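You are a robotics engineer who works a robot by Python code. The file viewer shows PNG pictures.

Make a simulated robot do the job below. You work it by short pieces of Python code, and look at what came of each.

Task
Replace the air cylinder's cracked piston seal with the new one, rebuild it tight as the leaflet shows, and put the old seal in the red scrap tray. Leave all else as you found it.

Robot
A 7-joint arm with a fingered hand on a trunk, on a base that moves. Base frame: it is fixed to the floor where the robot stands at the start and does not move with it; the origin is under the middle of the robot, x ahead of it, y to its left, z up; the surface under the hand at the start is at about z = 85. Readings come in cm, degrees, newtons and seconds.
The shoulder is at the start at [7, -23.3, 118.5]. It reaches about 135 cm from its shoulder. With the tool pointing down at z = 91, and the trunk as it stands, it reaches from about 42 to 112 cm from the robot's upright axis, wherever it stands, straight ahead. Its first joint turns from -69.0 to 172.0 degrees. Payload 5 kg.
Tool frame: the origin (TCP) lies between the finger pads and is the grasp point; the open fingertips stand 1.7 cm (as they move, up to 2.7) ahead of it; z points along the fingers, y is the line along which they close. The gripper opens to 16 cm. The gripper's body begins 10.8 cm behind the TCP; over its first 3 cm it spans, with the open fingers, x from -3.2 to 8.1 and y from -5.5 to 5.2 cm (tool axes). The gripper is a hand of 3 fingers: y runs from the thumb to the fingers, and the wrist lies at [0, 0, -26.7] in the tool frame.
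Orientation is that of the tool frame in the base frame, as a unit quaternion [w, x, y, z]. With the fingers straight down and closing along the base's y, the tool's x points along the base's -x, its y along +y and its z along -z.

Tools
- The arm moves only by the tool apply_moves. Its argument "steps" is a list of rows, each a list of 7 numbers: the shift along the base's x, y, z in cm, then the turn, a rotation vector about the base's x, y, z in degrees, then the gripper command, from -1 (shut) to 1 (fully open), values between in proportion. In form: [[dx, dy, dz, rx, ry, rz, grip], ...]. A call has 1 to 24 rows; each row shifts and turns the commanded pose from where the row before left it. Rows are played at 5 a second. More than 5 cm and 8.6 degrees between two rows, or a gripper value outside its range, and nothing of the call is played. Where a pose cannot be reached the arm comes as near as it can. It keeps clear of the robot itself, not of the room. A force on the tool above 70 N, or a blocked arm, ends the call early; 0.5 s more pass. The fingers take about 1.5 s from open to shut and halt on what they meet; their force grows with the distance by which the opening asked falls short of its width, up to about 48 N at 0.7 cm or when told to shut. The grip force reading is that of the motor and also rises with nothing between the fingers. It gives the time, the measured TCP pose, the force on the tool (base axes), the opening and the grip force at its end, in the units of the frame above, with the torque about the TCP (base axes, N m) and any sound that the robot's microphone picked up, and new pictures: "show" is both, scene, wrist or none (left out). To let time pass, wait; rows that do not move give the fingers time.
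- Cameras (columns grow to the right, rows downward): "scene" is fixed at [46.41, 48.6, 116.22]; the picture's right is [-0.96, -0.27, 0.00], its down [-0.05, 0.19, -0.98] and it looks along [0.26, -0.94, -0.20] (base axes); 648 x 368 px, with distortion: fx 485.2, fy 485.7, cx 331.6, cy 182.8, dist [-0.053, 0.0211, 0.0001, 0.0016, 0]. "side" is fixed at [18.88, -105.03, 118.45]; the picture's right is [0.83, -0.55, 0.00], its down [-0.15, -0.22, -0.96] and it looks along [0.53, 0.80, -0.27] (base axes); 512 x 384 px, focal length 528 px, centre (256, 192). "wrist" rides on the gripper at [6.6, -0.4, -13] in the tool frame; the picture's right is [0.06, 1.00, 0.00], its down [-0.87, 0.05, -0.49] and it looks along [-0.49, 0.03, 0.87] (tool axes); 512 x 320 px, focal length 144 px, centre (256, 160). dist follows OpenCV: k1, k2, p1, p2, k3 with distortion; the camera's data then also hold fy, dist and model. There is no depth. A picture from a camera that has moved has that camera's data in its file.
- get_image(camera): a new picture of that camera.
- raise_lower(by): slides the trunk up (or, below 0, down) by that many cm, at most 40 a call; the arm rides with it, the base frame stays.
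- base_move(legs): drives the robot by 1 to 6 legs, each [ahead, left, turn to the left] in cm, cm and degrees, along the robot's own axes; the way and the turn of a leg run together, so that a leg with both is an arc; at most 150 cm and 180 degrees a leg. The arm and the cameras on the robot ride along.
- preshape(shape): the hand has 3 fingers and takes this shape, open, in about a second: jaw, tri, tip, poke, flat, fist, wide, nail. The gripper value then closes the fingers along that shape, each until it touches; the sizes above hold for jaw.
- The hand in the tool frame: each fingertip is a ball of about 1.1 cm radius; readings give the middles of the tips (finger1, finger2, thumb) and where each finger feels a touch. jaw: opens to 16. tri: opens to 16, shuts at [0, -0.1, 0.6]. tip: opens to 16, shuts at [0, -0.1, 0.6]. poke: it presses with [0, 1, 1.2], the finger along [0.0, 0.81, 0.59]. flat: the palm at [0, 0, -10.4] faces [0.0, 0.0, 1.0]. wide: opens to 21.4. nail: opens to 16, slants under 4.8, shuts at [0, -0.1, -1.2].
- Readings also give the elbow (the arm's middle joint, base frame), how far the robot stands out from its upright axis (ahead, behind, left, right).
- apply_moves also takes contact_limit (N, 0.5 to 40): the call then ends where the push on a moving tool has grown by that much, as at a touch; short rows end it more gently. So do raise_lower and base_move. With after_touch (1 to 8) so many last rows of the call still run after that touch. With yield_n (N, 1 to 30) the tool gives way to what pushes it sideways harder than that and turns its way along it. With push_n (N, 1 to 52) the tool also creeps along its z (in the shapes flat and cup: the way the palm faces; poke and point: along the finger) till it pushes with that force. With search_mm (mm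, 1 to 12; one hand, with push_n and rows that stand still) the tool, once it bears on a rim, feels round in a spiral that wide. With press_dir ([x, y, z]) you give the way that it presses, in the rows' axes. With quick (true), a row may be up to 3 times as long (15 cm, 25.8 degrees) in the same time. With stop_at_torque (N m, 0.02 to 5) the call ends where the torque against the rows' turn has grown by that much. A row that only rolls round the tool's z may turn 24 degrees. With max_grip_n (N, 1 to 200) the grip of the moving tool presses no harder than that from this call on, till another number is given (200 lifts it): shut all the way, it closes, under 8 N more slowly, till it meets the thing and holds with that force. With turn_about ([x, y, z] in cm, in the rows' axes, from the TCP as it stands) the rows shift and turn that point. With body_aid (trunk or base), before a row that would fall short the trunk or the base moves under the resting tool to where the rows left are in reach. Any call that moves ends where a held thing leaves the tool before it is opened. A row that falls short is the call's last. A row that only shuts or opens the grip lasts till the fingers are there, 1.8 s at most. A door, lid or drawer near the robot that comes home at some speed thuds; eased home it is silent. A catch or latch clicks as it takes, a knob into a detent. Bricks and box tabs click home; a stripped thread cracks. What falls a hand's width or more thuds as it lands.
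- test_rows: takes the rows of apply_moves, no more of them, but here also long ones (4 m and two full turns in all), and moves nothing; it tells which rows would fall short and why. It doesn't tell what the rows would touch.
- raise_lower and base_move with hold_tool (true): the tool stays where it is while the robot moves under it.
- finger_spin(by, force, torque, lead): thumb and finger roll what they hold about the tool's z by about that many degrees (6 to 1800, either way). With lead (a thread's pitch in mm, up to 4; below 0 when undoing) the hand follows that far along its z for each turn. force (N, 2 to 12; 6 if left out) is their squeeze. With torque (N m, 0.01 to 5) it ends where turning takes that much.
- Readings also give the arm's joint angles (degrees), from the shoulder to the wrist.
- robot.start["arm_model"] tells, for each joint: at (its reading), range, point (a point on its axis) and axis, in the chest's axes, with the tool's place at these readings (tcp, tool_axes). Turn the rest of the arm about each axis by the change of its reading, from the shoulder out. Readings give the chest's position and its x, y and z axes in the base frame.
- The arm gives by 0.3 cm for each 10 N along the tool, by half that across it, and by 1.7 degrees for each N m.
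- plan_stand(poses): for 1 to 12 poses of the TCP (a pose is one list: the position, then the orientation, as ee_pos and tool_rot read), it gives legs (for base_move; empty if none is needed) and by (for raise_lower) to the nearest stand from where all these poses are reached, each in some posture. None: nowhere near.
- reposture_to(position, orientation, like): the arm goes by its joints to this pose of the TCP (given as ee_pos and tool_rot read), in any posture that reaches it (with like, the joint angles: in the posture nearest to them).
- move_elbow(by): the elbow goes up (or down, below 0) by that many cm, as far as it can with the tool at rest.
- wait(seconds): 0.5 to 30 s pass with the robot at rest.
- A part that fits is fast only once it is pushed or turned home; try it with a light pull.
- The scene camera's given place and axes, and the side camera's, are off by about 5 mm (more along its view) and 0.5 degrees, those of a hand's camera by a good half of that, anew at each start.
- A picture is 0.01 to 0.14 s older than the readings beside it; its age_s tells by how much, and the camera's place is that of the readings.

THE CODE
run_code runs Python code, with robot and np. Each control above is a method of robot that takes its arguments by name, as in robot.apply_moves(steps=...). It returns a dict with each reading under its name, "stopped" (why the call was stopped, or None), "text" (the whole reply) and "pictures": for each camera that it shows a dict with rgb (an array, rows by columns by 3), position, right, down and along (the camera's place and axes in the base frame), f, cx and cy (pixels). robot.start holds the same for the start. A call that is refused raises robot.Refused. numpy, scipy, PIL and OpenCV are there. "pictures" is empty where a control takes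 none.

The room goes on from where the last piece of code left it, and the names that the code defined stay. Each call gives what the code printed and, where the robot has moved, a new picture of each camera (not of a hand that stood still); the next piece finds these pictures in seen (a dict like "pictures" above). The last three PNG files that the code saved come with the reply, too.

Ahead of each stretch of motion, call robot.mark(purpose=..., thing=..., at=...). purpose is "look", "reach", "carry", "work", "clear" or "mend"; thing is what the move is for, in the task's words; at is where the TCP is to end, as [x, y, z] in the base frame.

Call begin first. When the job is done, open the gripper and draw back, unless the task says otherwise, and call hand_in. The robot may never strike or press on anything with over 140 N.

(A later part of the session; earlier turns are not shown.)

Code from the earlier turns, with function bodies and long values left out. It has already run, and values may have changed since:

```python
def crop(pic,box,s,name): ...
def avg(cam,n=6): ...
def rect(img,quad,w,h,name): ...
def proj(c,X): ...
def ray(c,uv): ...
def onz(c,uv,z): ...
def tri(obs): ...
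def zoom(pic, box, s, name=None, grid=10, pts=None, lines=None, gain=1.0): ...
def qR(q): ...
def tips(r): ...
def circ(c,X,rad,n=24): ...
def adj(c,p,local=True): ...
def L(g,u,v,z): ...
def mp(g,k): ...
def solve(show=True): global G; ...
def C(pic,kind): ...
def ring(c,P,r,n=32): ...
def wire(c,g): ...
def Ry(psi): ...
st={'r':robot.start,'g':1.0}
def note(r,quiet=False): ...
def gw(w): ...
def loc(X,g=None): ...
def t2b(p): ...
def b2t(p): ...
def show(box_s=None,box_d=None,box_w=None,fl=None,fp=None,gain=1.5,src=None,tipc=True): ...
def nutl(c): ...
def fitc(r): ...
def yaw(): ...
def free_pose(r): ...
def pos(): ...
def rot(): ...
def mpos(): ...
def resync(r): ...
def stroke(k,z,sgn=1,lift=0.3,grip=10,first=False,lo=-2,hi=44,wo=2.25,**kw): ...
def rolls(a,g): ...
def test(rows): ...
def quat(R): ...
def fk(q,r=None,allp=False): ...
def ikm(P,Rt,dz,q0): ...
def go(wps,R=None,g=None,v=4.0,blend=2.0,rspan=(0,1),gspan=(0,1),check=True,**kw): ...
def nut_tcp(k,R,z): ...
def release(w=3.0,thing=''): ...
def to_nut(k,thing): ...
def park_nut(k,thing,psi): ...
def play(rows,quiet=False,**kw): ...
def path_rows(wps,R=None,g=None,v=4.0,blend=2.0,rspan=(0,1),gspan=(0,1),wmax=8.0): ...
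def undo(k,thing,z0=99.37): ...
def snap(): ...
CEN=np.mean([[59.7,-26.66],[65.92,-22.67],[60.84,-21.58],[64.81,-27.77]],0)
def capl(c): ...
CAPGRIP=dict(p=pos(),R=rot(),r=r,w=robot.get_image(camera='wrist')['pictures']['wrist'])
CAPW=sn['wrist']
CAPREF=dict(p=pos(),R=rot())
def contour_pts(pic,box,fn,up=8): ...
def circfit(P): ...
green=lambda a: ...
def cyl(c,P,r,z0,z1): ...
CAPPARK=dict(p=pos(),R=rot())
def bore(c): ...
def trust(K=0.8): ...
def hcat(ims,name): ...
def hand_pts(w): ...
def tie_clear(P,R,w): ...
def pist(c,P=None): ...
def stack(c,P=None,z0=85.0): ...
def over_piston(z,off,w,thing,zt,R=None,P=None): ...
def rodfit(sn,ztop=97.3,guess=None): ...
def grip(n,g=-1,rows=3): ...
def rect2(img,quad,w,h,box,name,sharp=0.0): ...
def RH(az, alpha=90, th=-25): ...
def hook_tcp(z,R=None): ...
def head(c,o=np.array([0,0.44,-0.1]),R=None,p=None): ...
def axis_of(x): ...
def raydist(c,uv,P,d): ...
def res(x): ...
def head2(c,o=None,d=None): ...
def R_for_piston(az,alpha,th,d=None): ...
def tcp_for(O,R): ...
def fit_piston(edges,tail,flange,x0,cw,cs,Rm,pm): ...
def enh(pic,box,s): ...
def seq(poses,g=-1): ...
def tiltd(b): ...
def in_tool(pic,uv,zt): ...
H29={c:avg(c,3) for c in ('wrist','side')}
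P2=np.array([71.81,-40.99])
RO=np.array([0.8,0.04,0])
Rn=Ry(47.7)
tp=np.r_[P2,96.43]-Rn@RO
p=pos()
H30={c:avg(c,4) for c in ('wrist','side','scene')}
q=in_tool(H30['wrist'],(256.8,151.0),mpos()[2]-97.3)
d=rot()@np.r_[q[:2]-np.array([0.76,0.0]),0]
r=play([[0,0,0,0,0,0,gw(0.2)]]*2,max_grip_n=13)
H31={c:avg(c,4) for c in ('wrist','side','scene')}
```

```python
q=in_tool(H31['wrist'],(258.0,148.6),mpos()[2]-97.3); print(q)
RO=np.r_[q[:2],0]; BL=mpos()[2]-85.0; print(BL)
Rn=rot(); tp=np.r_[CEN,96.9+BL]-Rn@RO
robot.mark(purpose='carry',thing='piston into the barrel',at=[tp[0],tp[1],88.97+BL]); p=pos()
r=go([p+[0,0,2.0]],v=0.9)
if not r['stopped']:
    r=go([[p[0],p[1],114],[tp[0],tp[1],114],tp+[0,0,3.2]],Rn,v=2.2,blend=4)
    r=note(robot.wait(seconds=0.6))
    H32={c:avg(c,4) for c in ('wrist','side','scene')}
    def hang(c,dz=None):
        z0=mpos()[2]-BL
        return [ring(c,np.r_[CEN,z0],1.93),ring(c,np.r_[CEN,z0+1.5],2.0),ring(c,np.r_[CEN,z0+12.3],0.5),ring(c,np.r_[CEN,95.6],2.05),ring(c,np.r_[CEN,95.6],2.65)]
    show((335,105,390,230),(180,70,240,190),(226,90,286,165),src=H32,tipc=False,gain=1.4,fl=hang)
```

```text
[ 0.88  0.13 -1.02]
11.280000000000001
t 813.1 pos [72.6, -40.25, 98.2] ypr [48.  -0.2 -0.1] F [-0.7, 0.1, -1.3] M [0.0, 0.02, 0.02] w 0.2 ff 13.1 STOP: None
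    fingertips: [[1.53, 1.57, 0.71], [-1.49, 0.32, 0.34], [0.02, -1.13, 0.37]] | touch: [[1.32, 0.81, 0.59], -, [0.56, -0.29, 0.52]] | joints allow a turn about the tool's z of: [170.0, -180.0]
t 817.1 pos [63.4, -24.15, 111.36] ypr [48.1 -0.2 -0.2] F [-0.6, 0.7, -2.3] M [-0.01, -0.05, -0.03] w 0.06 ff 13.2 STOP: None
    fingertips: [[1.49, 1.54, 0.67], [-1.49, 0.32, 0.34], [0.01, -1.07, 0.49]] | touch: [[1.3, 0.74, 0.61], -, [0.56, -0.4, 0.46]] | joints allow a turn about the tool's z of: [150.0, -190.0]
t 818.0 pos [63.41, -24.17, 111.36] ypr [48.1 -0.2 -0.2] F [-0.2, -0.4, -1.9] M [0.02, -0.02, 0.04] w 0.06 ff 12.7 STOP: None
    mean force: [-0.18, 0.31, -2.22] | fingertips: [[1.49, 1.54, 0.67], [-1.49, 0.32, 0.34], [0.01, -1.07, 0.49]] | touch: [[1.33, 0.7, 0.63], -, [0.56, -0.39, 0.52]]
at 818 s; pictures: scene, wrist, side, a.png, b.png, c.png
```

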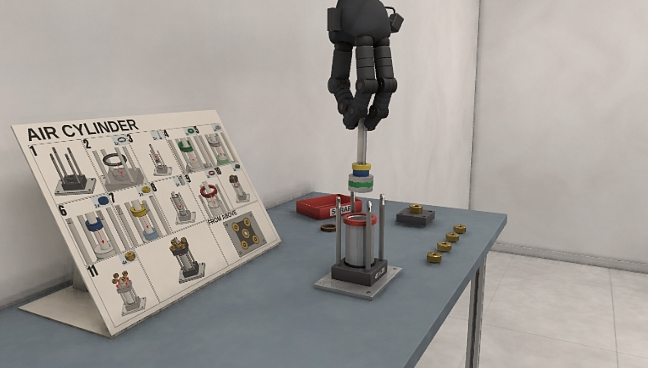

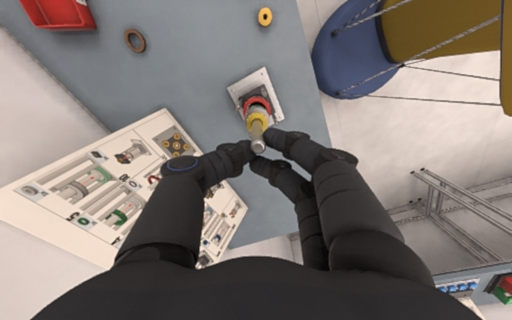

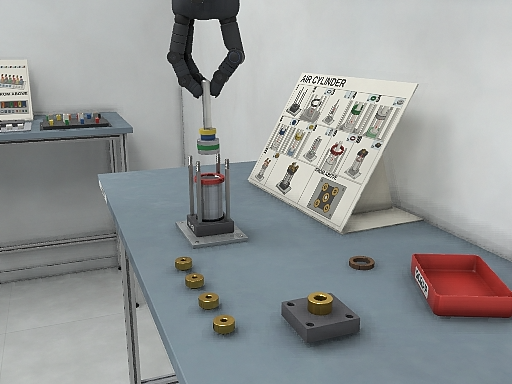

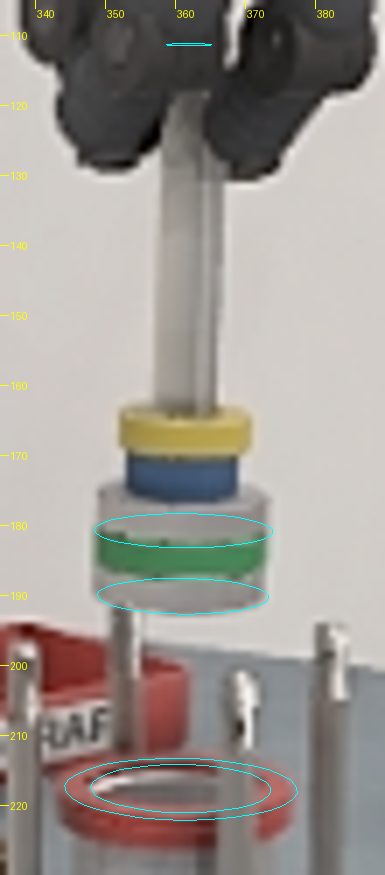

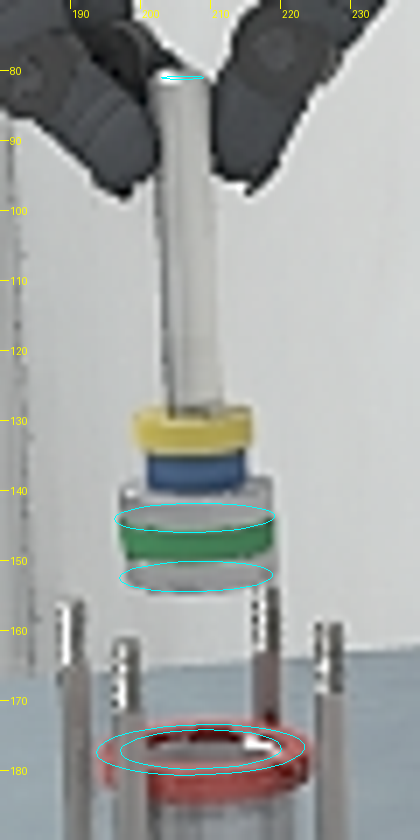

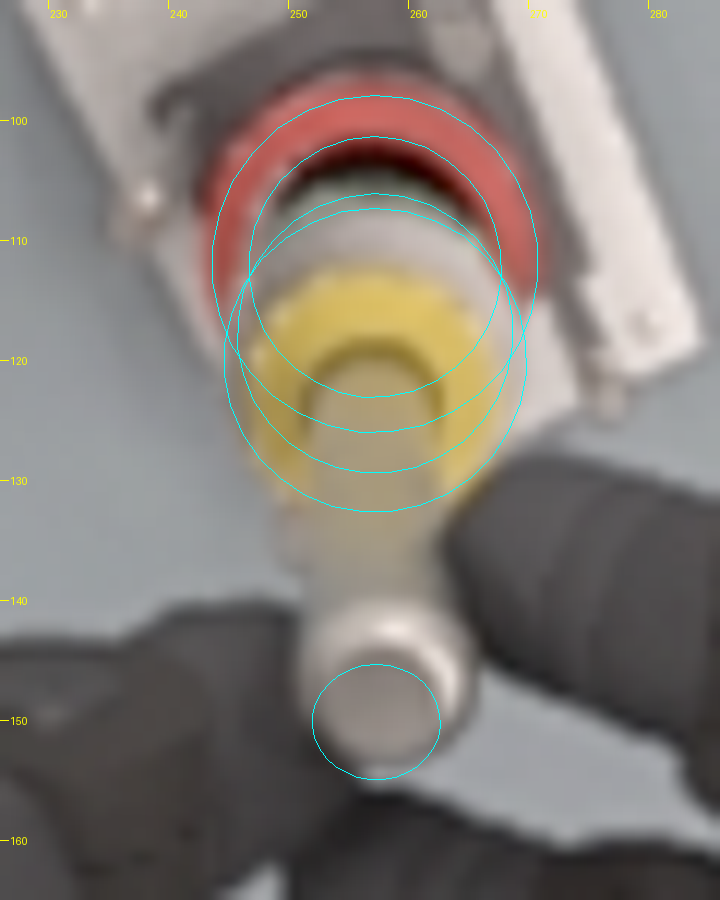

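```python
trust()
tp=np.r_[CEN,96.0+BL]-rot()@RO
r=go([tp],v=0.9)
r=note(robot.wait(seconds=0.5))
H33={c:avg(c,6) for c in ('wrist','side','scene')}
show((338,188,384,234),(186,152,232,198),(236,90,278,140),src=H33,tipc=False,gain=1.2,fl=hang)
```

```text
t 819.5 pos [63.63, -24.03, 107.23] ypr [48.1 -0.2 -0.2] F [0.0, -0.5, -2.0] M [0.01, 0.0, -0.03] w 0.05 ff 12.7 STOP: None
    fingertips: [[1.49, 1.54, 0.67], [-1.49, 0.32, 0.34], [0.01, -1.07, 0.49]] | touch: [[1.27, 0.79, 0.61], -, [0.49, -0.43, 0.52]] | joints allow a turn about the tool's z of: [140.0, -200.0]
t 820.4 pos [63.62, -24.01, 107.24] ypr [48.1 -0.2 -0.2] F [0.6, -0.4, -2.0] M [0.02, -0.02, -0.04] w 0.05 ff 12.9 STOP: None
    mean force: [0.18, -0.2, -1.91] | fingertips: [[1.49, 1.54, 0.67], [-1.49, 0.32, 0.34], [0.01, -1.07, 0.49]] | touch: [[1.27, 0.78, 0.56], -, [0.46, -0.39, 0.53]]
at 820 s; pictures: scene, wrist, side, a.png, b.png, c.png
```

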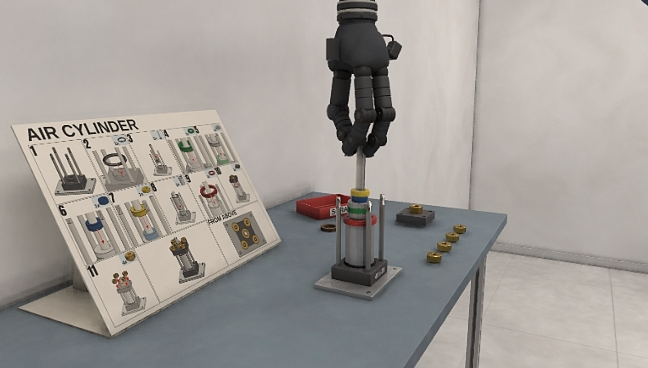

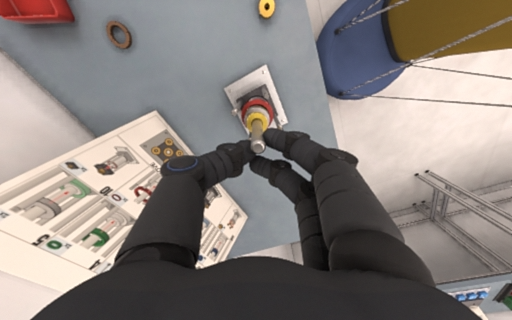

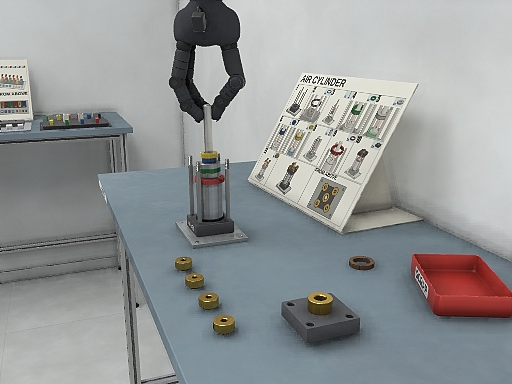

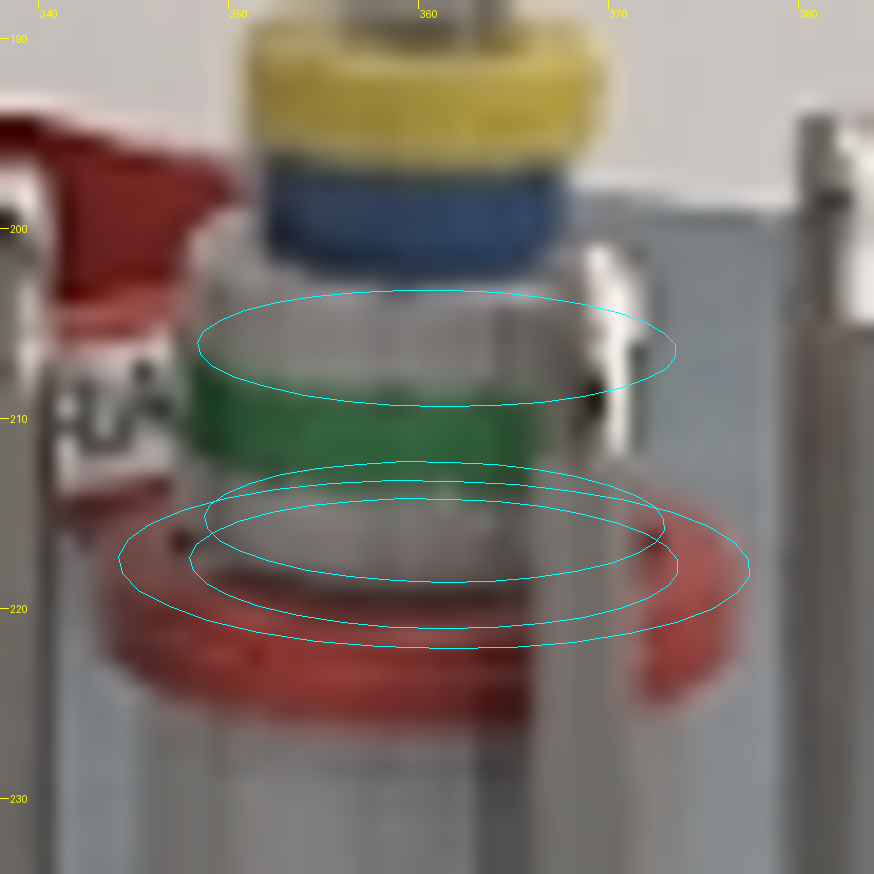

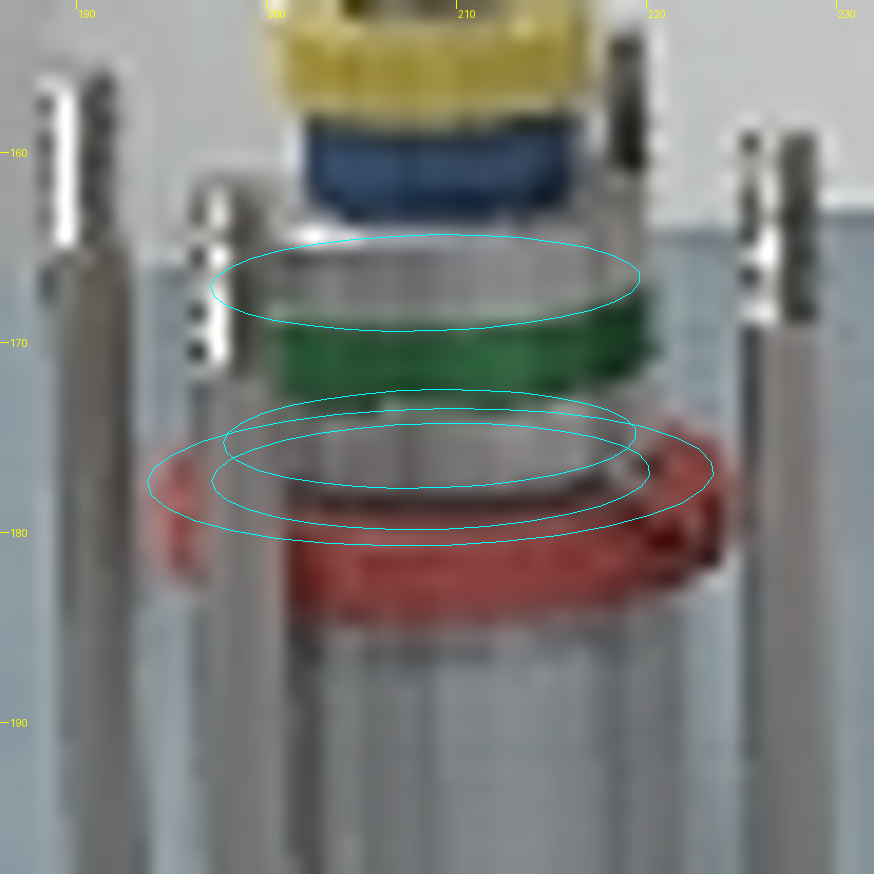

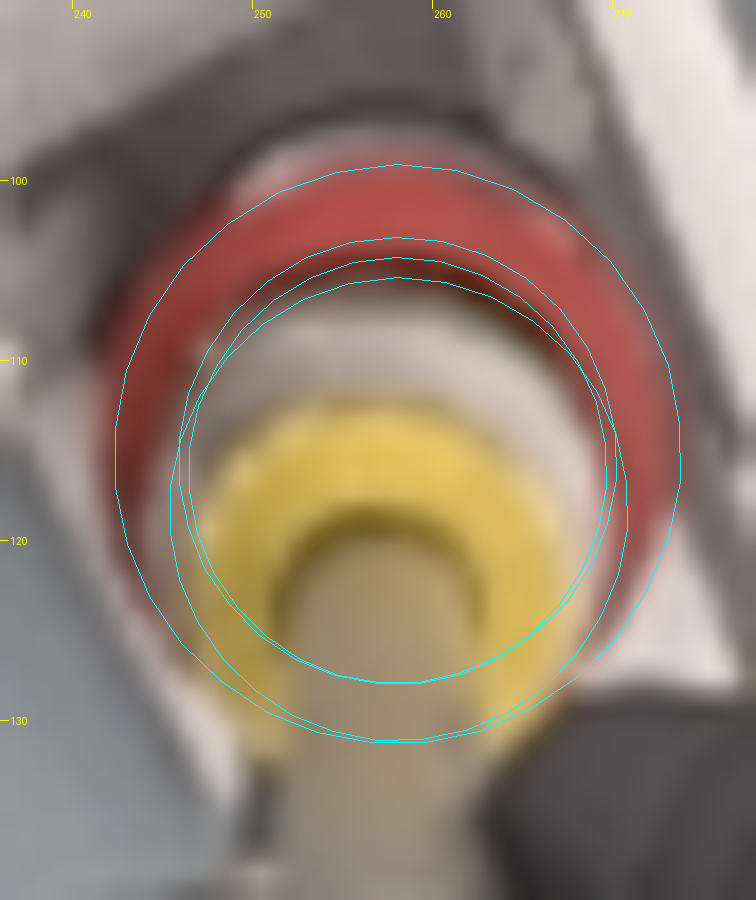

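```python
g=st['g']
r=play([[-0.12,0.07,-0.1,0,0,0,g]]+[[0,0,-0.3,0,0,0,g]]*10,contact_limit=1.6)
H34={c:avg(c,4) for c in ('wrist','side','scene')}
show((338,188,384,234),(186,152,232,198),(236,90,278,140),src=H34,tipc=False,gain=1.2,fl=lambda c:hang(c)[3:])
print(mpos()[2]-BL)
```

```text
t 822.9 pos [63.53, -23.87, 104.05] ypr [47.9 -0.1 -0.2] F [1.3, -0.1, -2.2] M [0.02, -0.01, 0.0] w 0.12 ff 12.6 STOP: None
    fingertips: [[1.48, 1.45, 0.57], [-1.49, 0.32, 0.34], [0.01, -1.07, 0.49]] | touch: [[1.27, 0.83, 0.61], -, [0.47, -0.42, 0.47]] | joints allow a turn about the tool's z of: [140.0, -200.0]
92.77
at 823 s; pictures: scene, wrist, side, a.png, b.png, c.png
```

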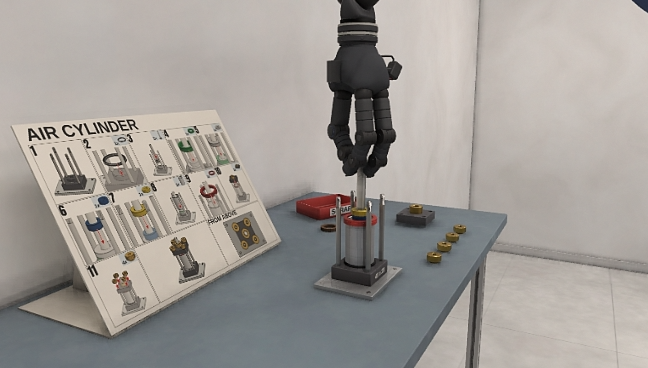

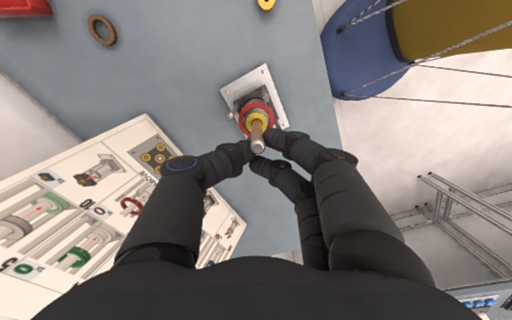

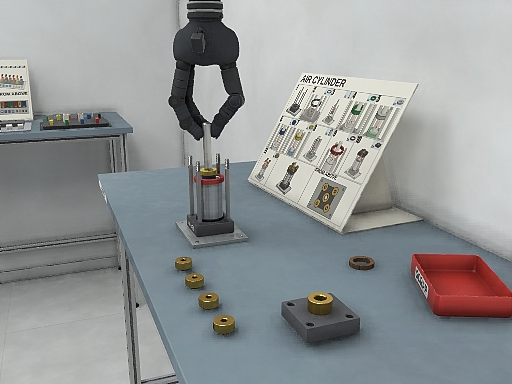

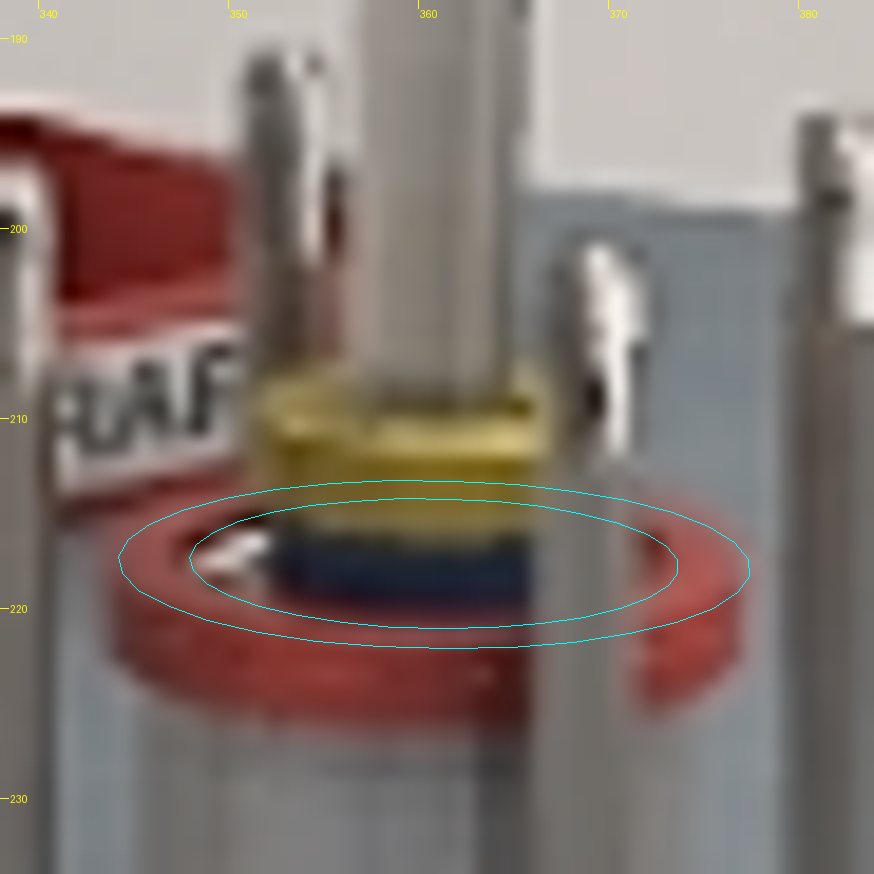

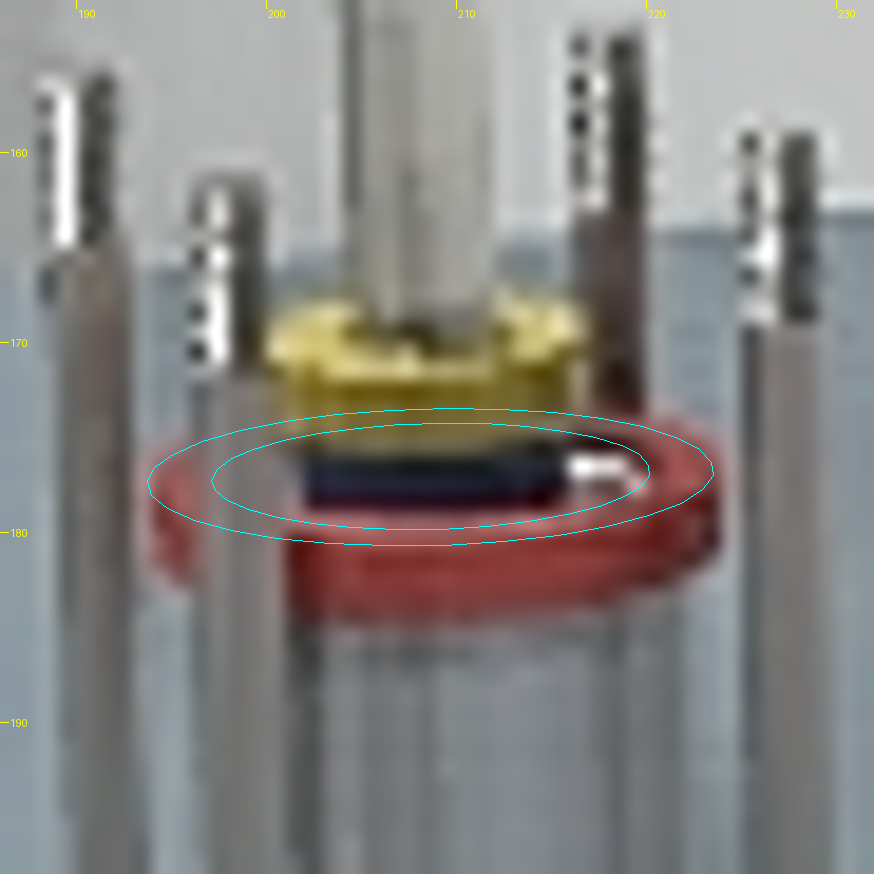

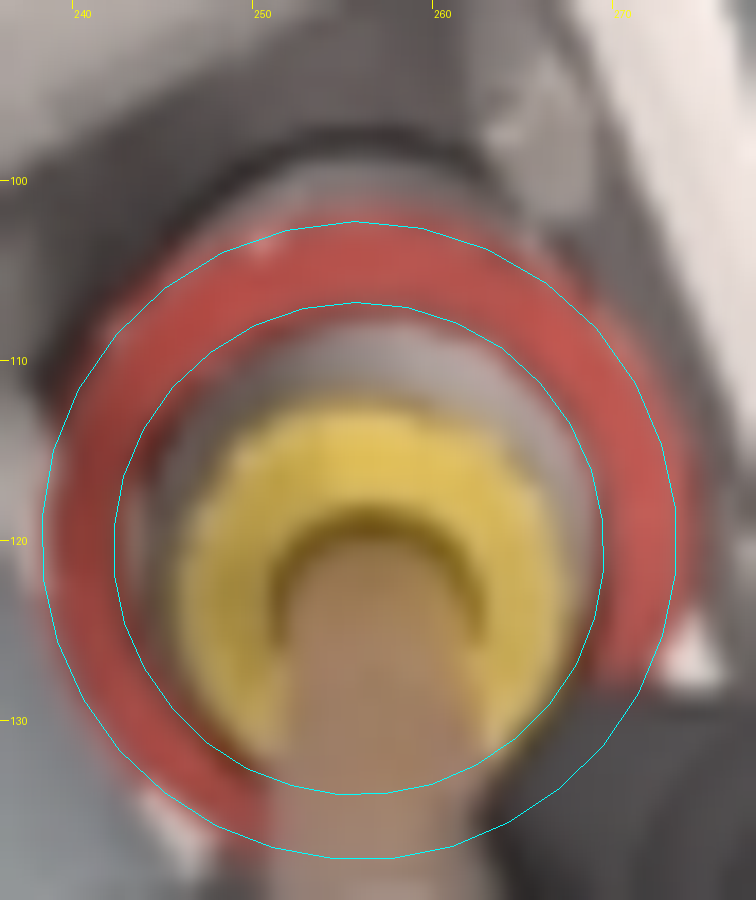

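```python
r=play([[0.02,-0.06,-0.4,0,0,0,g]]*2+[[0,0,-0.45,0,0,0,g]]*4+[[0,0,-0.3,0,0,0,g]]*6,contact_limit=6)
r=note(robot.wait(seconds=0.5))
H35={c:avg(c,4) for c in ('wrist','side','scene')}
show((338,168,384,234),(186,132,232,198),(226,95,286,175),src=H35,tipc=False,gain=1.2,fl=lambda c:hang(c)[3:]+[ring(c,np.r_[CEN,101.27],0.5)])
print(mpos()[2]-BL)
```

```text
t 826.0 pos [63.61, -24.02, 100.39] ypr [48.  -0.2 -0.2] F [-0.3, 0.9, -0.4] M [0.03, -0.01, 0.02] w 0.23 ff 12.7 STOP: stopped in row 12: the force on the tool changed by as much as was asked; the commanded pose now lies on the row's line, as far along as the tool got
    fingertips: [[1.48, 1.42, 0.6], [-1.49, 0.32, 0.34], [-0.06, -1.26, 0.57]] | touch: [[1.34, 0.7, 0.58], -, [0.53, -0.38, 0.47]] | joints allow a turn about the tool's z of: [140.0, -200.0] | stopped in row 12: the force on the tool changed by as much as was asked; the commanded pose now lies on the row's line, as far along as the tool got
t 826.5 pos [63.61, -24.01, 100.39] ypr [48.  -0.2 -0.2] F [0.9, 0.0, -1.4] M [-0.02, 0.01, -0.03] w 0.23 ff 12.6 STOP: None
    mean force: [-0.32, 0.24, -0.8] | fingertips: [[1.48, 1.42, 0.6], [-1.49, 0.32, 0.34], [-0.06, -1.26, 0.57]] | touch: [[1.28, 0.68, 0.57], -, [0.53, -0.4, 0.51]]
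89.11
at 826 s; pictures: scene, wrist, side, a.png, b.png, c.png
```

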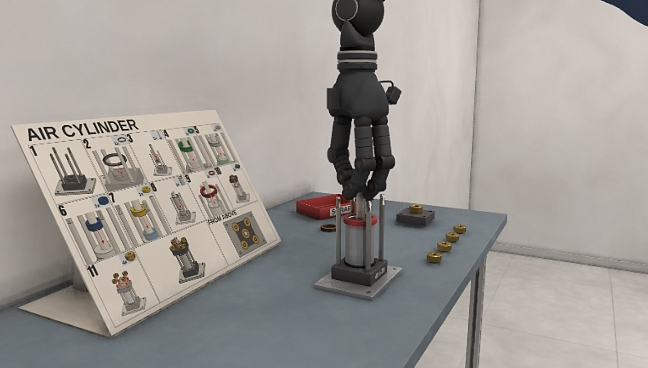

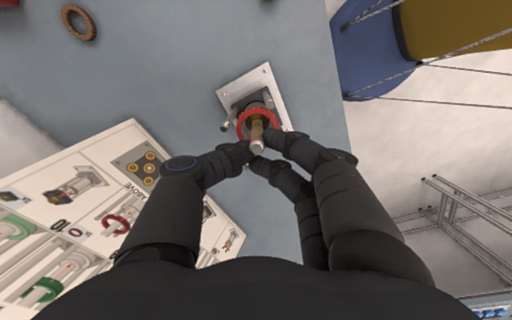

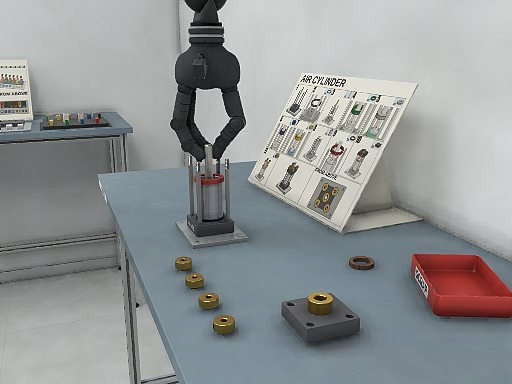

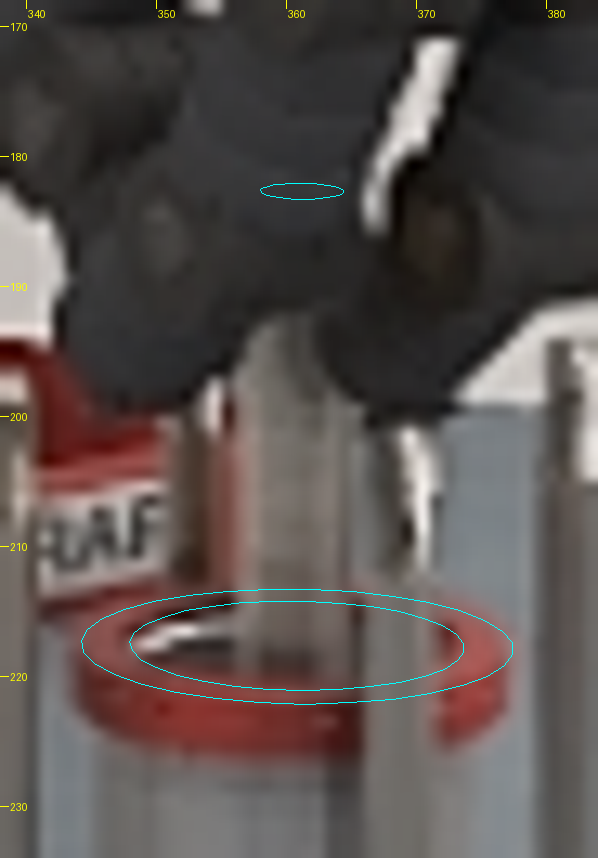

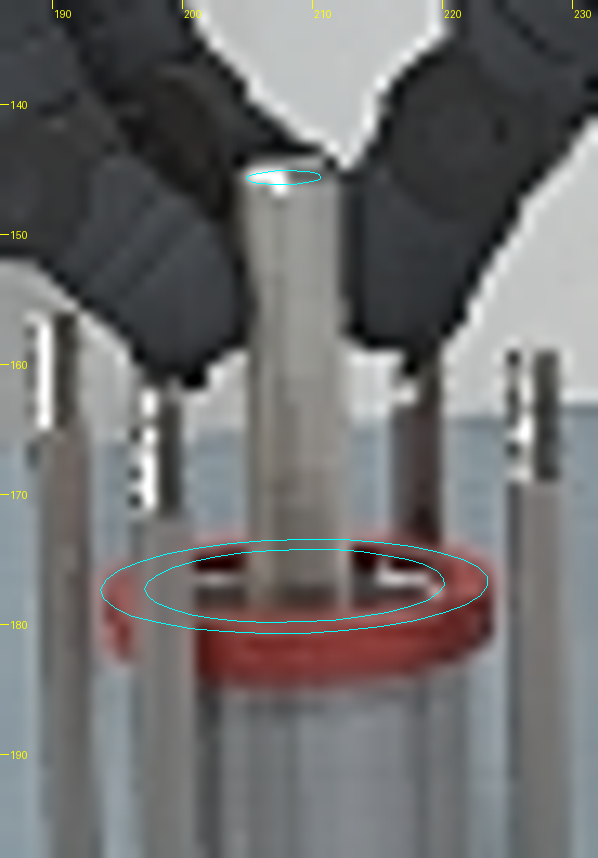

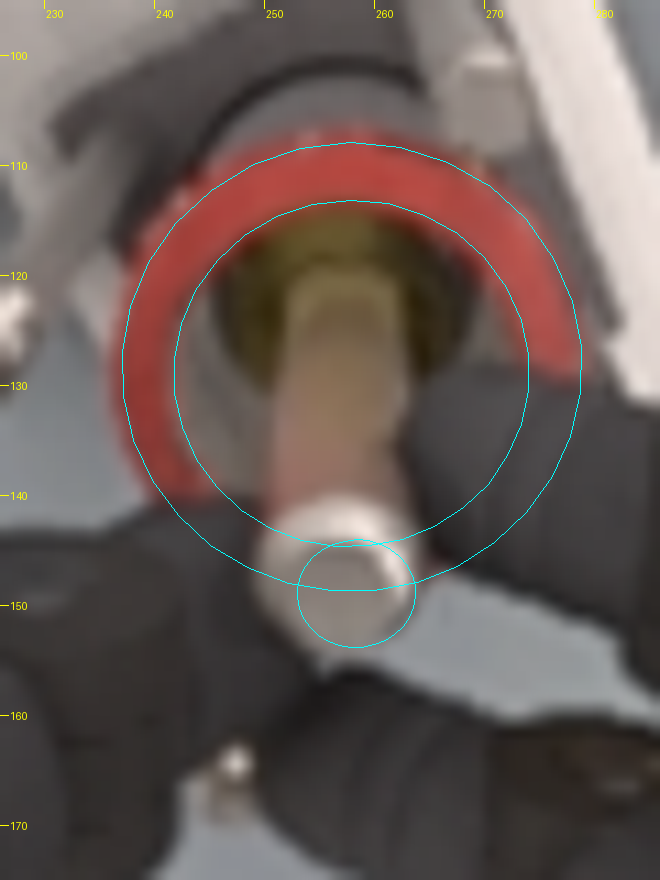

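```python
robot.mark(purpose='clear',thing='piston rod',at=[63.6,-24,105])
r=play([[0,0,0,0,0,0,gw(1.7)]],quiet=True)
print(CAPPARK if not isinstance(CAPPARK,dict) else {k:v for k,v in CAPPARK.items() if k in('p','R','ee_pos','tool_rot')})
print(CAPGRIP if not isinstance(CAPGRIP,dict) else {k:v for k,v in CAPGRIP.items() if k in('p','R','ee_pos','tool_rot','fingertips','touch')})
Rc=Ry(168.1); tp=np.array([57.95,-61.45,87.2]); p=pos()
robot.mark(purpose='reach',thing='cap',at=list(tp))
r=go([p+[0,0,6.5],[tp[0],tp[1],101],tp+[0,0,2.6]],Rc,gw(8.6),v=3.6,blend=5,rspan=(0.1,0.85),gspan=(0.25,0.7))
r=note(robot.wait(seconds=0.5))
H36={c:avg(c,5) for c in ('wrist','side','scene')}
def capl(c,P,yw,zt):
    out=[ring(c,np.r_[P,zt+1.7],1.5),ring(c,np.r_[P,zt+1.7],0.75)]
    Gc=np.radians(yw); E=np.array([[np.cos(Gc),np.sin(Gc)],[-np.sin(Gc),np.cos(Gc)]])
    for a in (-1,1):
        for b in (-1,1): out.append(ring(c,np.r_[P+2.6*(a*E[0]+b*E[1]),zt],0.48))
    out.append(proj(c,[np.r_[P+3.5*(a*E[0]+b*E[1]),zt] for a,b in ((1,1),(1,-1),(-1,-1),(-1,1),(1,1))]))
    return out
CP=np.array([57.8,-61.42])
show((338,168,384,234),(186,132,232,198),(206,90,306,190),src=H36,tipc=False,gain=1.3,fl=lambda c:capl(c,CP,-12.3,87.15)+[ring(c,np.r_[CEN,101.27],0.5)])
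```

```text
{'p': array([ 57.75, -61.29,  87.16]), 'R': array([[ 0.98, -0.21,  0.  ],
       [-0.21, -0.98,  0.  ],
       [-0.  , -0.  , -1.  ]])}
{'p': array([ 62.98, -24.72,  97.38]), 'R': array([[ 0.98, -0.21,  0.  ],
       [-0.21, -0.98,  0.  ],
       [-0.  , -0.  , -1.  ]])}
t 833.1 pos [57.89, -61.5, 89.69] ypr [167.8  -0.   -0.2] F [0.5, 0.9, -0.4] M [-0.01, -0.02, 0.01] w 8.54 ff 0.1 STOP: None
    fingertips: [[1.43, 5.33, 0.64], [-1.51, 5.34, 0.65], [-0.01, -5.46, 0.49]] | joints allow a turn about the tool's z of: [310.0, -40.0]
t 833.6 pos [57.89, -61.5, 89.7] ypr [167.8   0.1  -0.2] F [0.3, 0.3, 0.6] M [-0.02, 0.01, -0.02] w 8.54 ff 0.0 STOP: None
    mean force: [-0.15, 0.06, -0.45] | fingertips: [[1.43, 5.33, 0.64], [-1.51, 5.34, 0.65], [-0.01, -5.46, 0.49]]
at 834 s; pictures: scene, wrist, side, a.png, b.png, c.png
```

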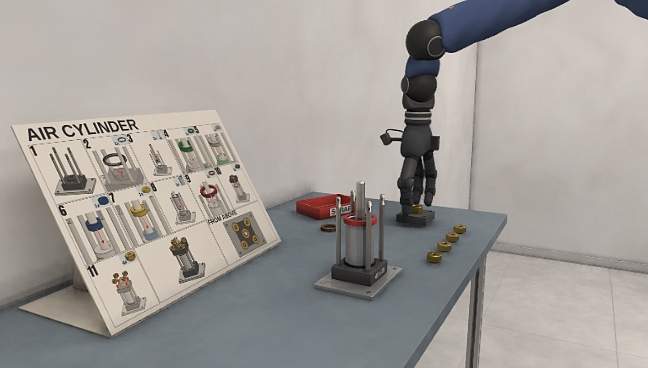

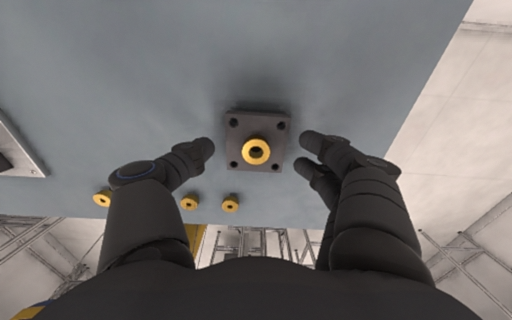

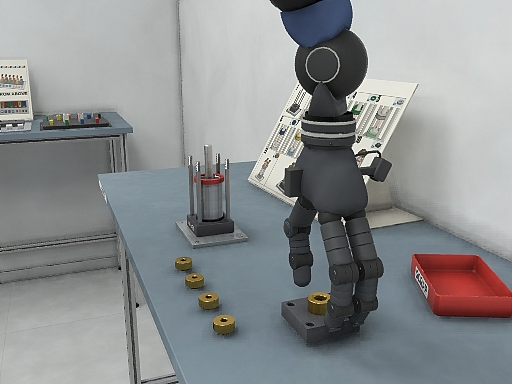

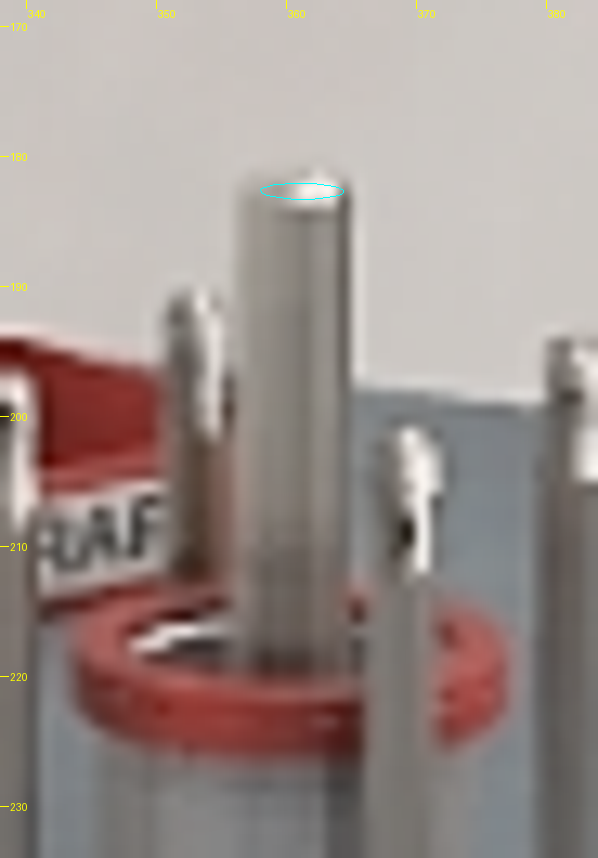

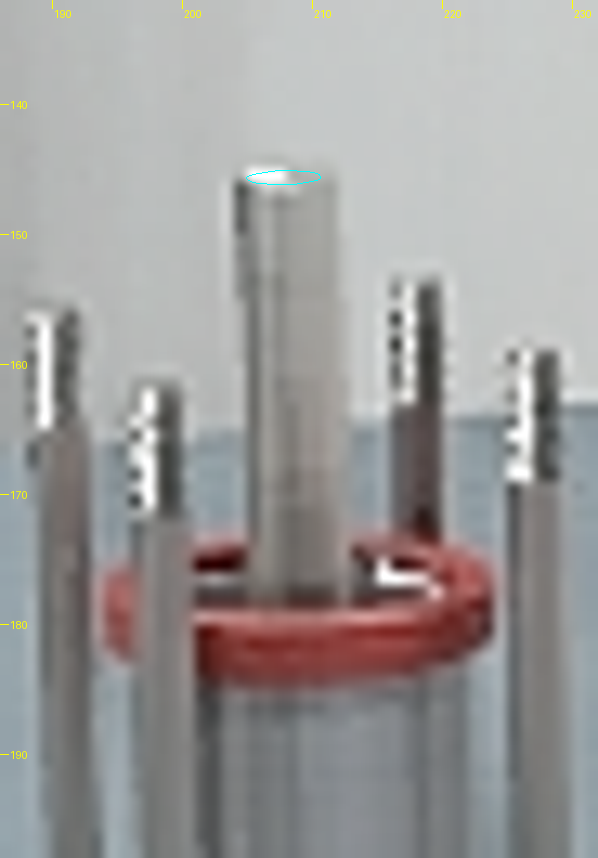

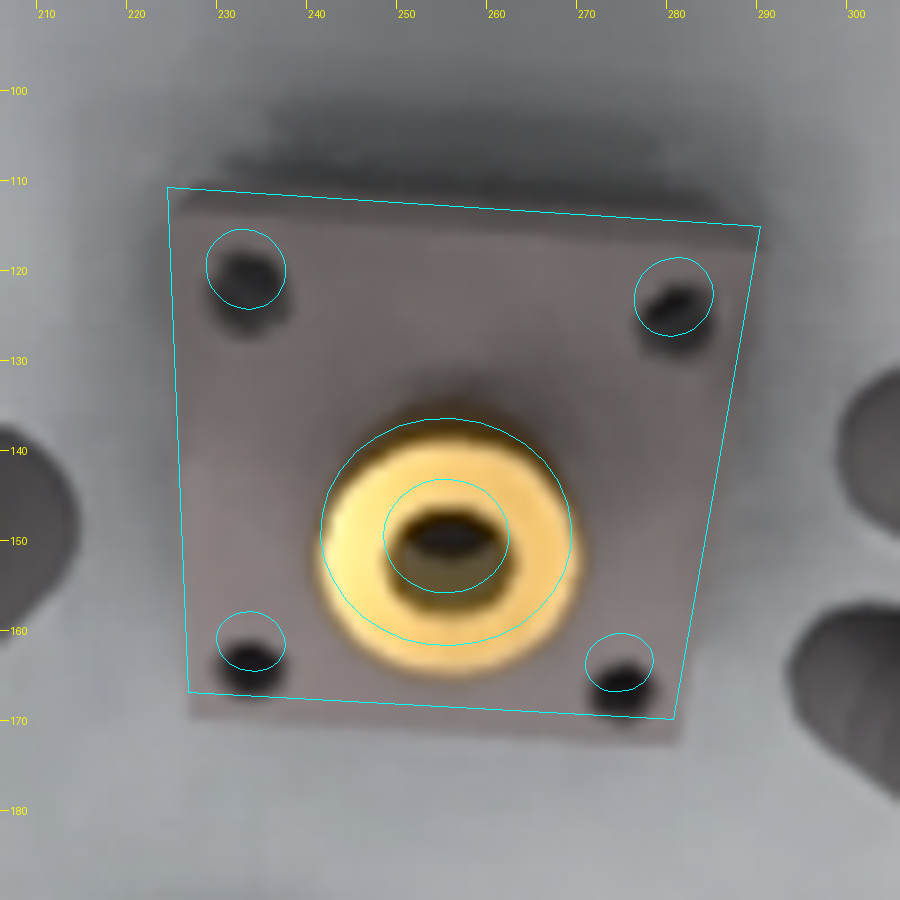

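```python
trust()
r=go([np.array([57.76,-61.38,87.2])],Rc,gw(7.6),v=0.8)
r=grip(25)
robot.mark(purpose='carry',thing='cap',at=[63.05,-24.75,97.41])
r=go([pos()+[0,0,2.5]],v=1.2)
CW2=avg('wrist',6)
print(type(CAPREF), CAPREF['ee_pos'] if isinstance(CAPREF,dict) and 'ee_pos' in CAPREF else CAPREF, CAPW['position'])
hcat([zoom(CAPW,(206,105,306,205),7,gain=1.5),zoom(CW2,(206,105,306,205),7,gain=1.5)],'c.png')
```

```text
t 835.2 pos [57.63, -61.44, 87.08] ypr [167.8  -0.   -0.2] F [0.2, 0.2, 0.3] M [-0.01, -0.02, -0.01] w 7.61 ff 0.3 STOP: None
    fingertips: [[1.56, 4.83, 0.57], [-1.52, 4.91, 0.62], [-0.05, -5.0, 0.51]] | joints allow a turn about the tool's z of: [310.0, -40.0]
t 837.4 pos [57.7, -61.33, 87.1] ypr [167.8   0.1  -0.2] F [-0.3, -0.7, 0.0] M [0.04, 0.01, -0.01] w 6.41 ff 24.7 STOP: None
    mean force: [-0.15, -0.2, -0.24] | fingertips: [[1.53, 4.28, 0.64], [-1.5, 4.26, 0.58], [0.1, -4.28, 0.42]] | touch: [[1.52, 3.55, 0.56], [-1.55, 3.68, 0.6], [-0.01, -3.41, 0.34]] | joints allow a turn about the tool's z of: [310.0, -40.0]
touch circle: tool [-0.16  0.27] r 3.68 base [ 57.5  -61.6   86.64]
t 838.6 pos [57.83, -61.19, 89.85] ypr [167.8   0.1  -0.2] F [0.6, -0.5, -2.1] M [0.03, 0.02, 0.01] w 6.41 ff 24.8 STOP: None
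    fingertips: [[1.53, 4.28, 0.64], [-1.5, 4.26, 0.58], [0.1, -4.28, 0.42]] | touch: [[1.5, 3.6, 0.59], [-1.52, 3.62, 0.64], [0.02, -3.46, 0.45]] | joints allow a turn about the tool's z of: [300.0, -40.0]
<class 'dict'> {'p': array([ 63.01, -24.74,  99.34]), 'R': array([[ 0.98, -0.21,  0.  ],
       [-0.21, -0.98,  0.  ],
       [-0.  , -0.  , -1.  ]])} [ 69.58 -25.65 112.1 ]
at 839 s; pictures: scene, wrist, side, c.png
```

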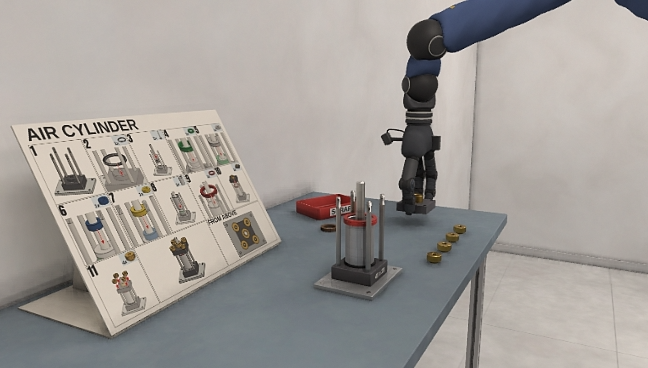

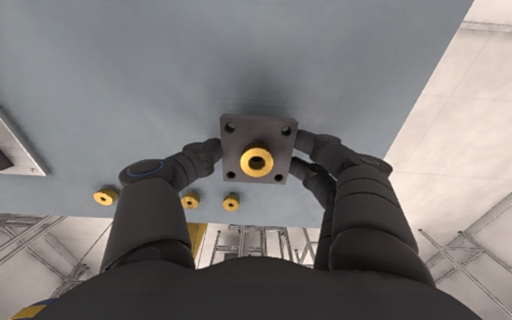

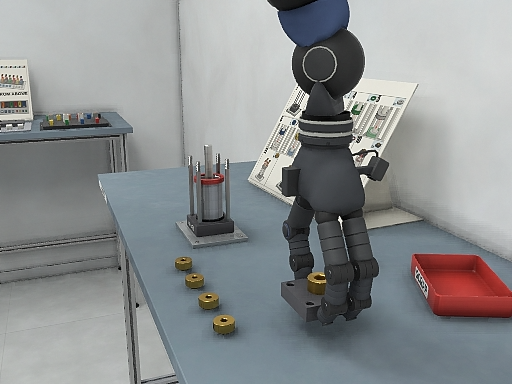

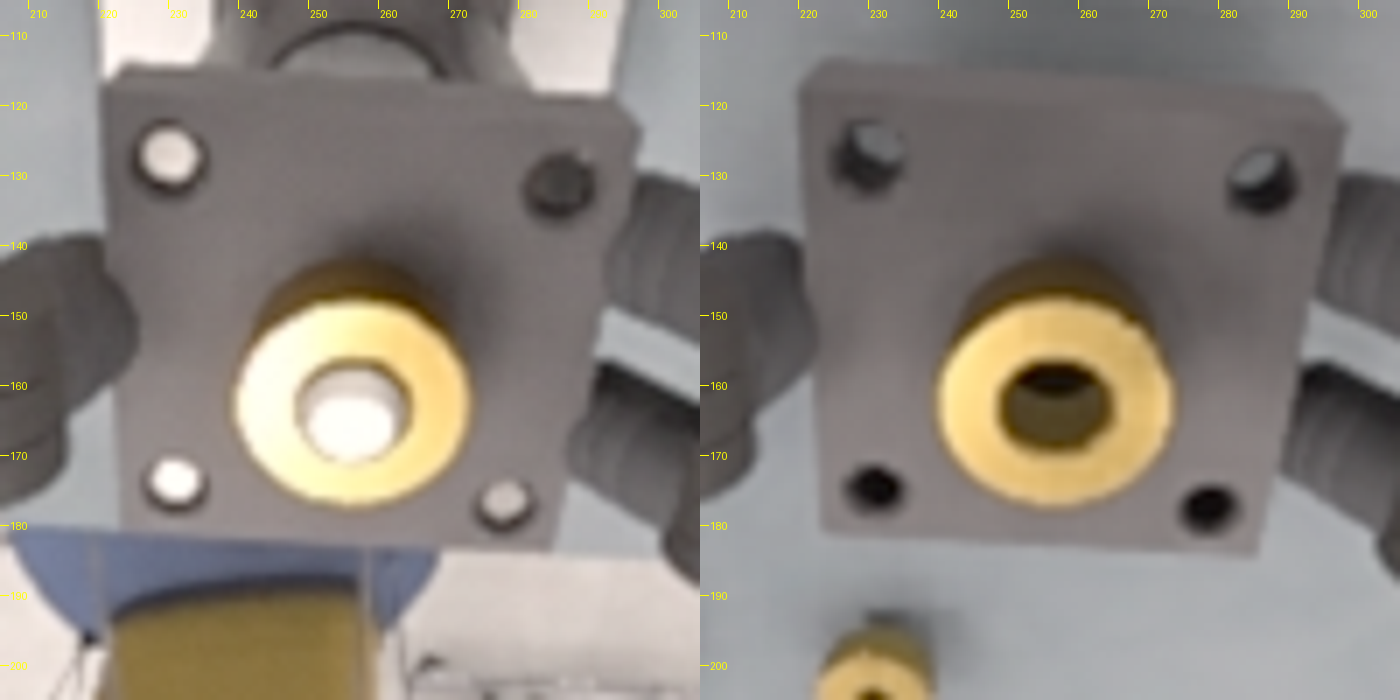

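```python
Rc=Ry(168.1); tp=np.array([63.04,-24.70,104.0]); p=pos()
r=go([[p[0],p[1],105],[tp[0],tp[1],107.5],tp],Rc,v=3.2,blend=7)
r=note(robot.wait(seconds=0.5))
H37={c:avg(c,5) for c in ('wrist','side','scene')}
show((325,140,395,215),(178,110,238,185),(206,90,306,190),src=H37,tipc=False,gain=1.3,fl=lambda c:capl(c,CEN,-12.3,mpos()[2])[:2]+capl(c,CEN,-12.3,mpos()[2])[-1:]+[ring(c,np.r_[CEN,101.27],0.5)])
```

```text
t 842.8 pos [63.04, -24.48, 104.17] ypr [168.2   0.1   0.1] F [0.4, 0.4, -3.5] M [-0.01, 0.01, -0.01] w 6.41 ff 24.5 STOP: None
    fingertips: [[1.53, 4.28, 0.64], [-1.5, 4.26, 0.58], [0.1, -4.28, 0.42]] | touch: [[1.44, 3.65, 0.57], [-1.49, 3.64, 0.6], [-0.04, -3.39, 0.39]] | joints allow a turn about the tool's z of: [260.0, -80.0]
t 843.3 pos [63.04, -24.47, 104.21] ypr [168.2   0.1  -0. ] F [0.2, -0.4, -1.9] M [-0.05, 0.0, -0.01] w 6.41 ff 25.2 STOP: None
    mean force: [0.37, 0.17, -2.62] | fingertips: [[1.53, 4.28, 0.64], [-1.5, 4.26, 0.58], [0.1, -4.28, 0.42]] | touch: [[1.58, 3.59, 0.56], [-1.55, 3.58, 0.64], [-0.07, -3.39, 0.39]]
at 843 s; pictures: scene, wrist, side, a.png, b.png, c.png
```

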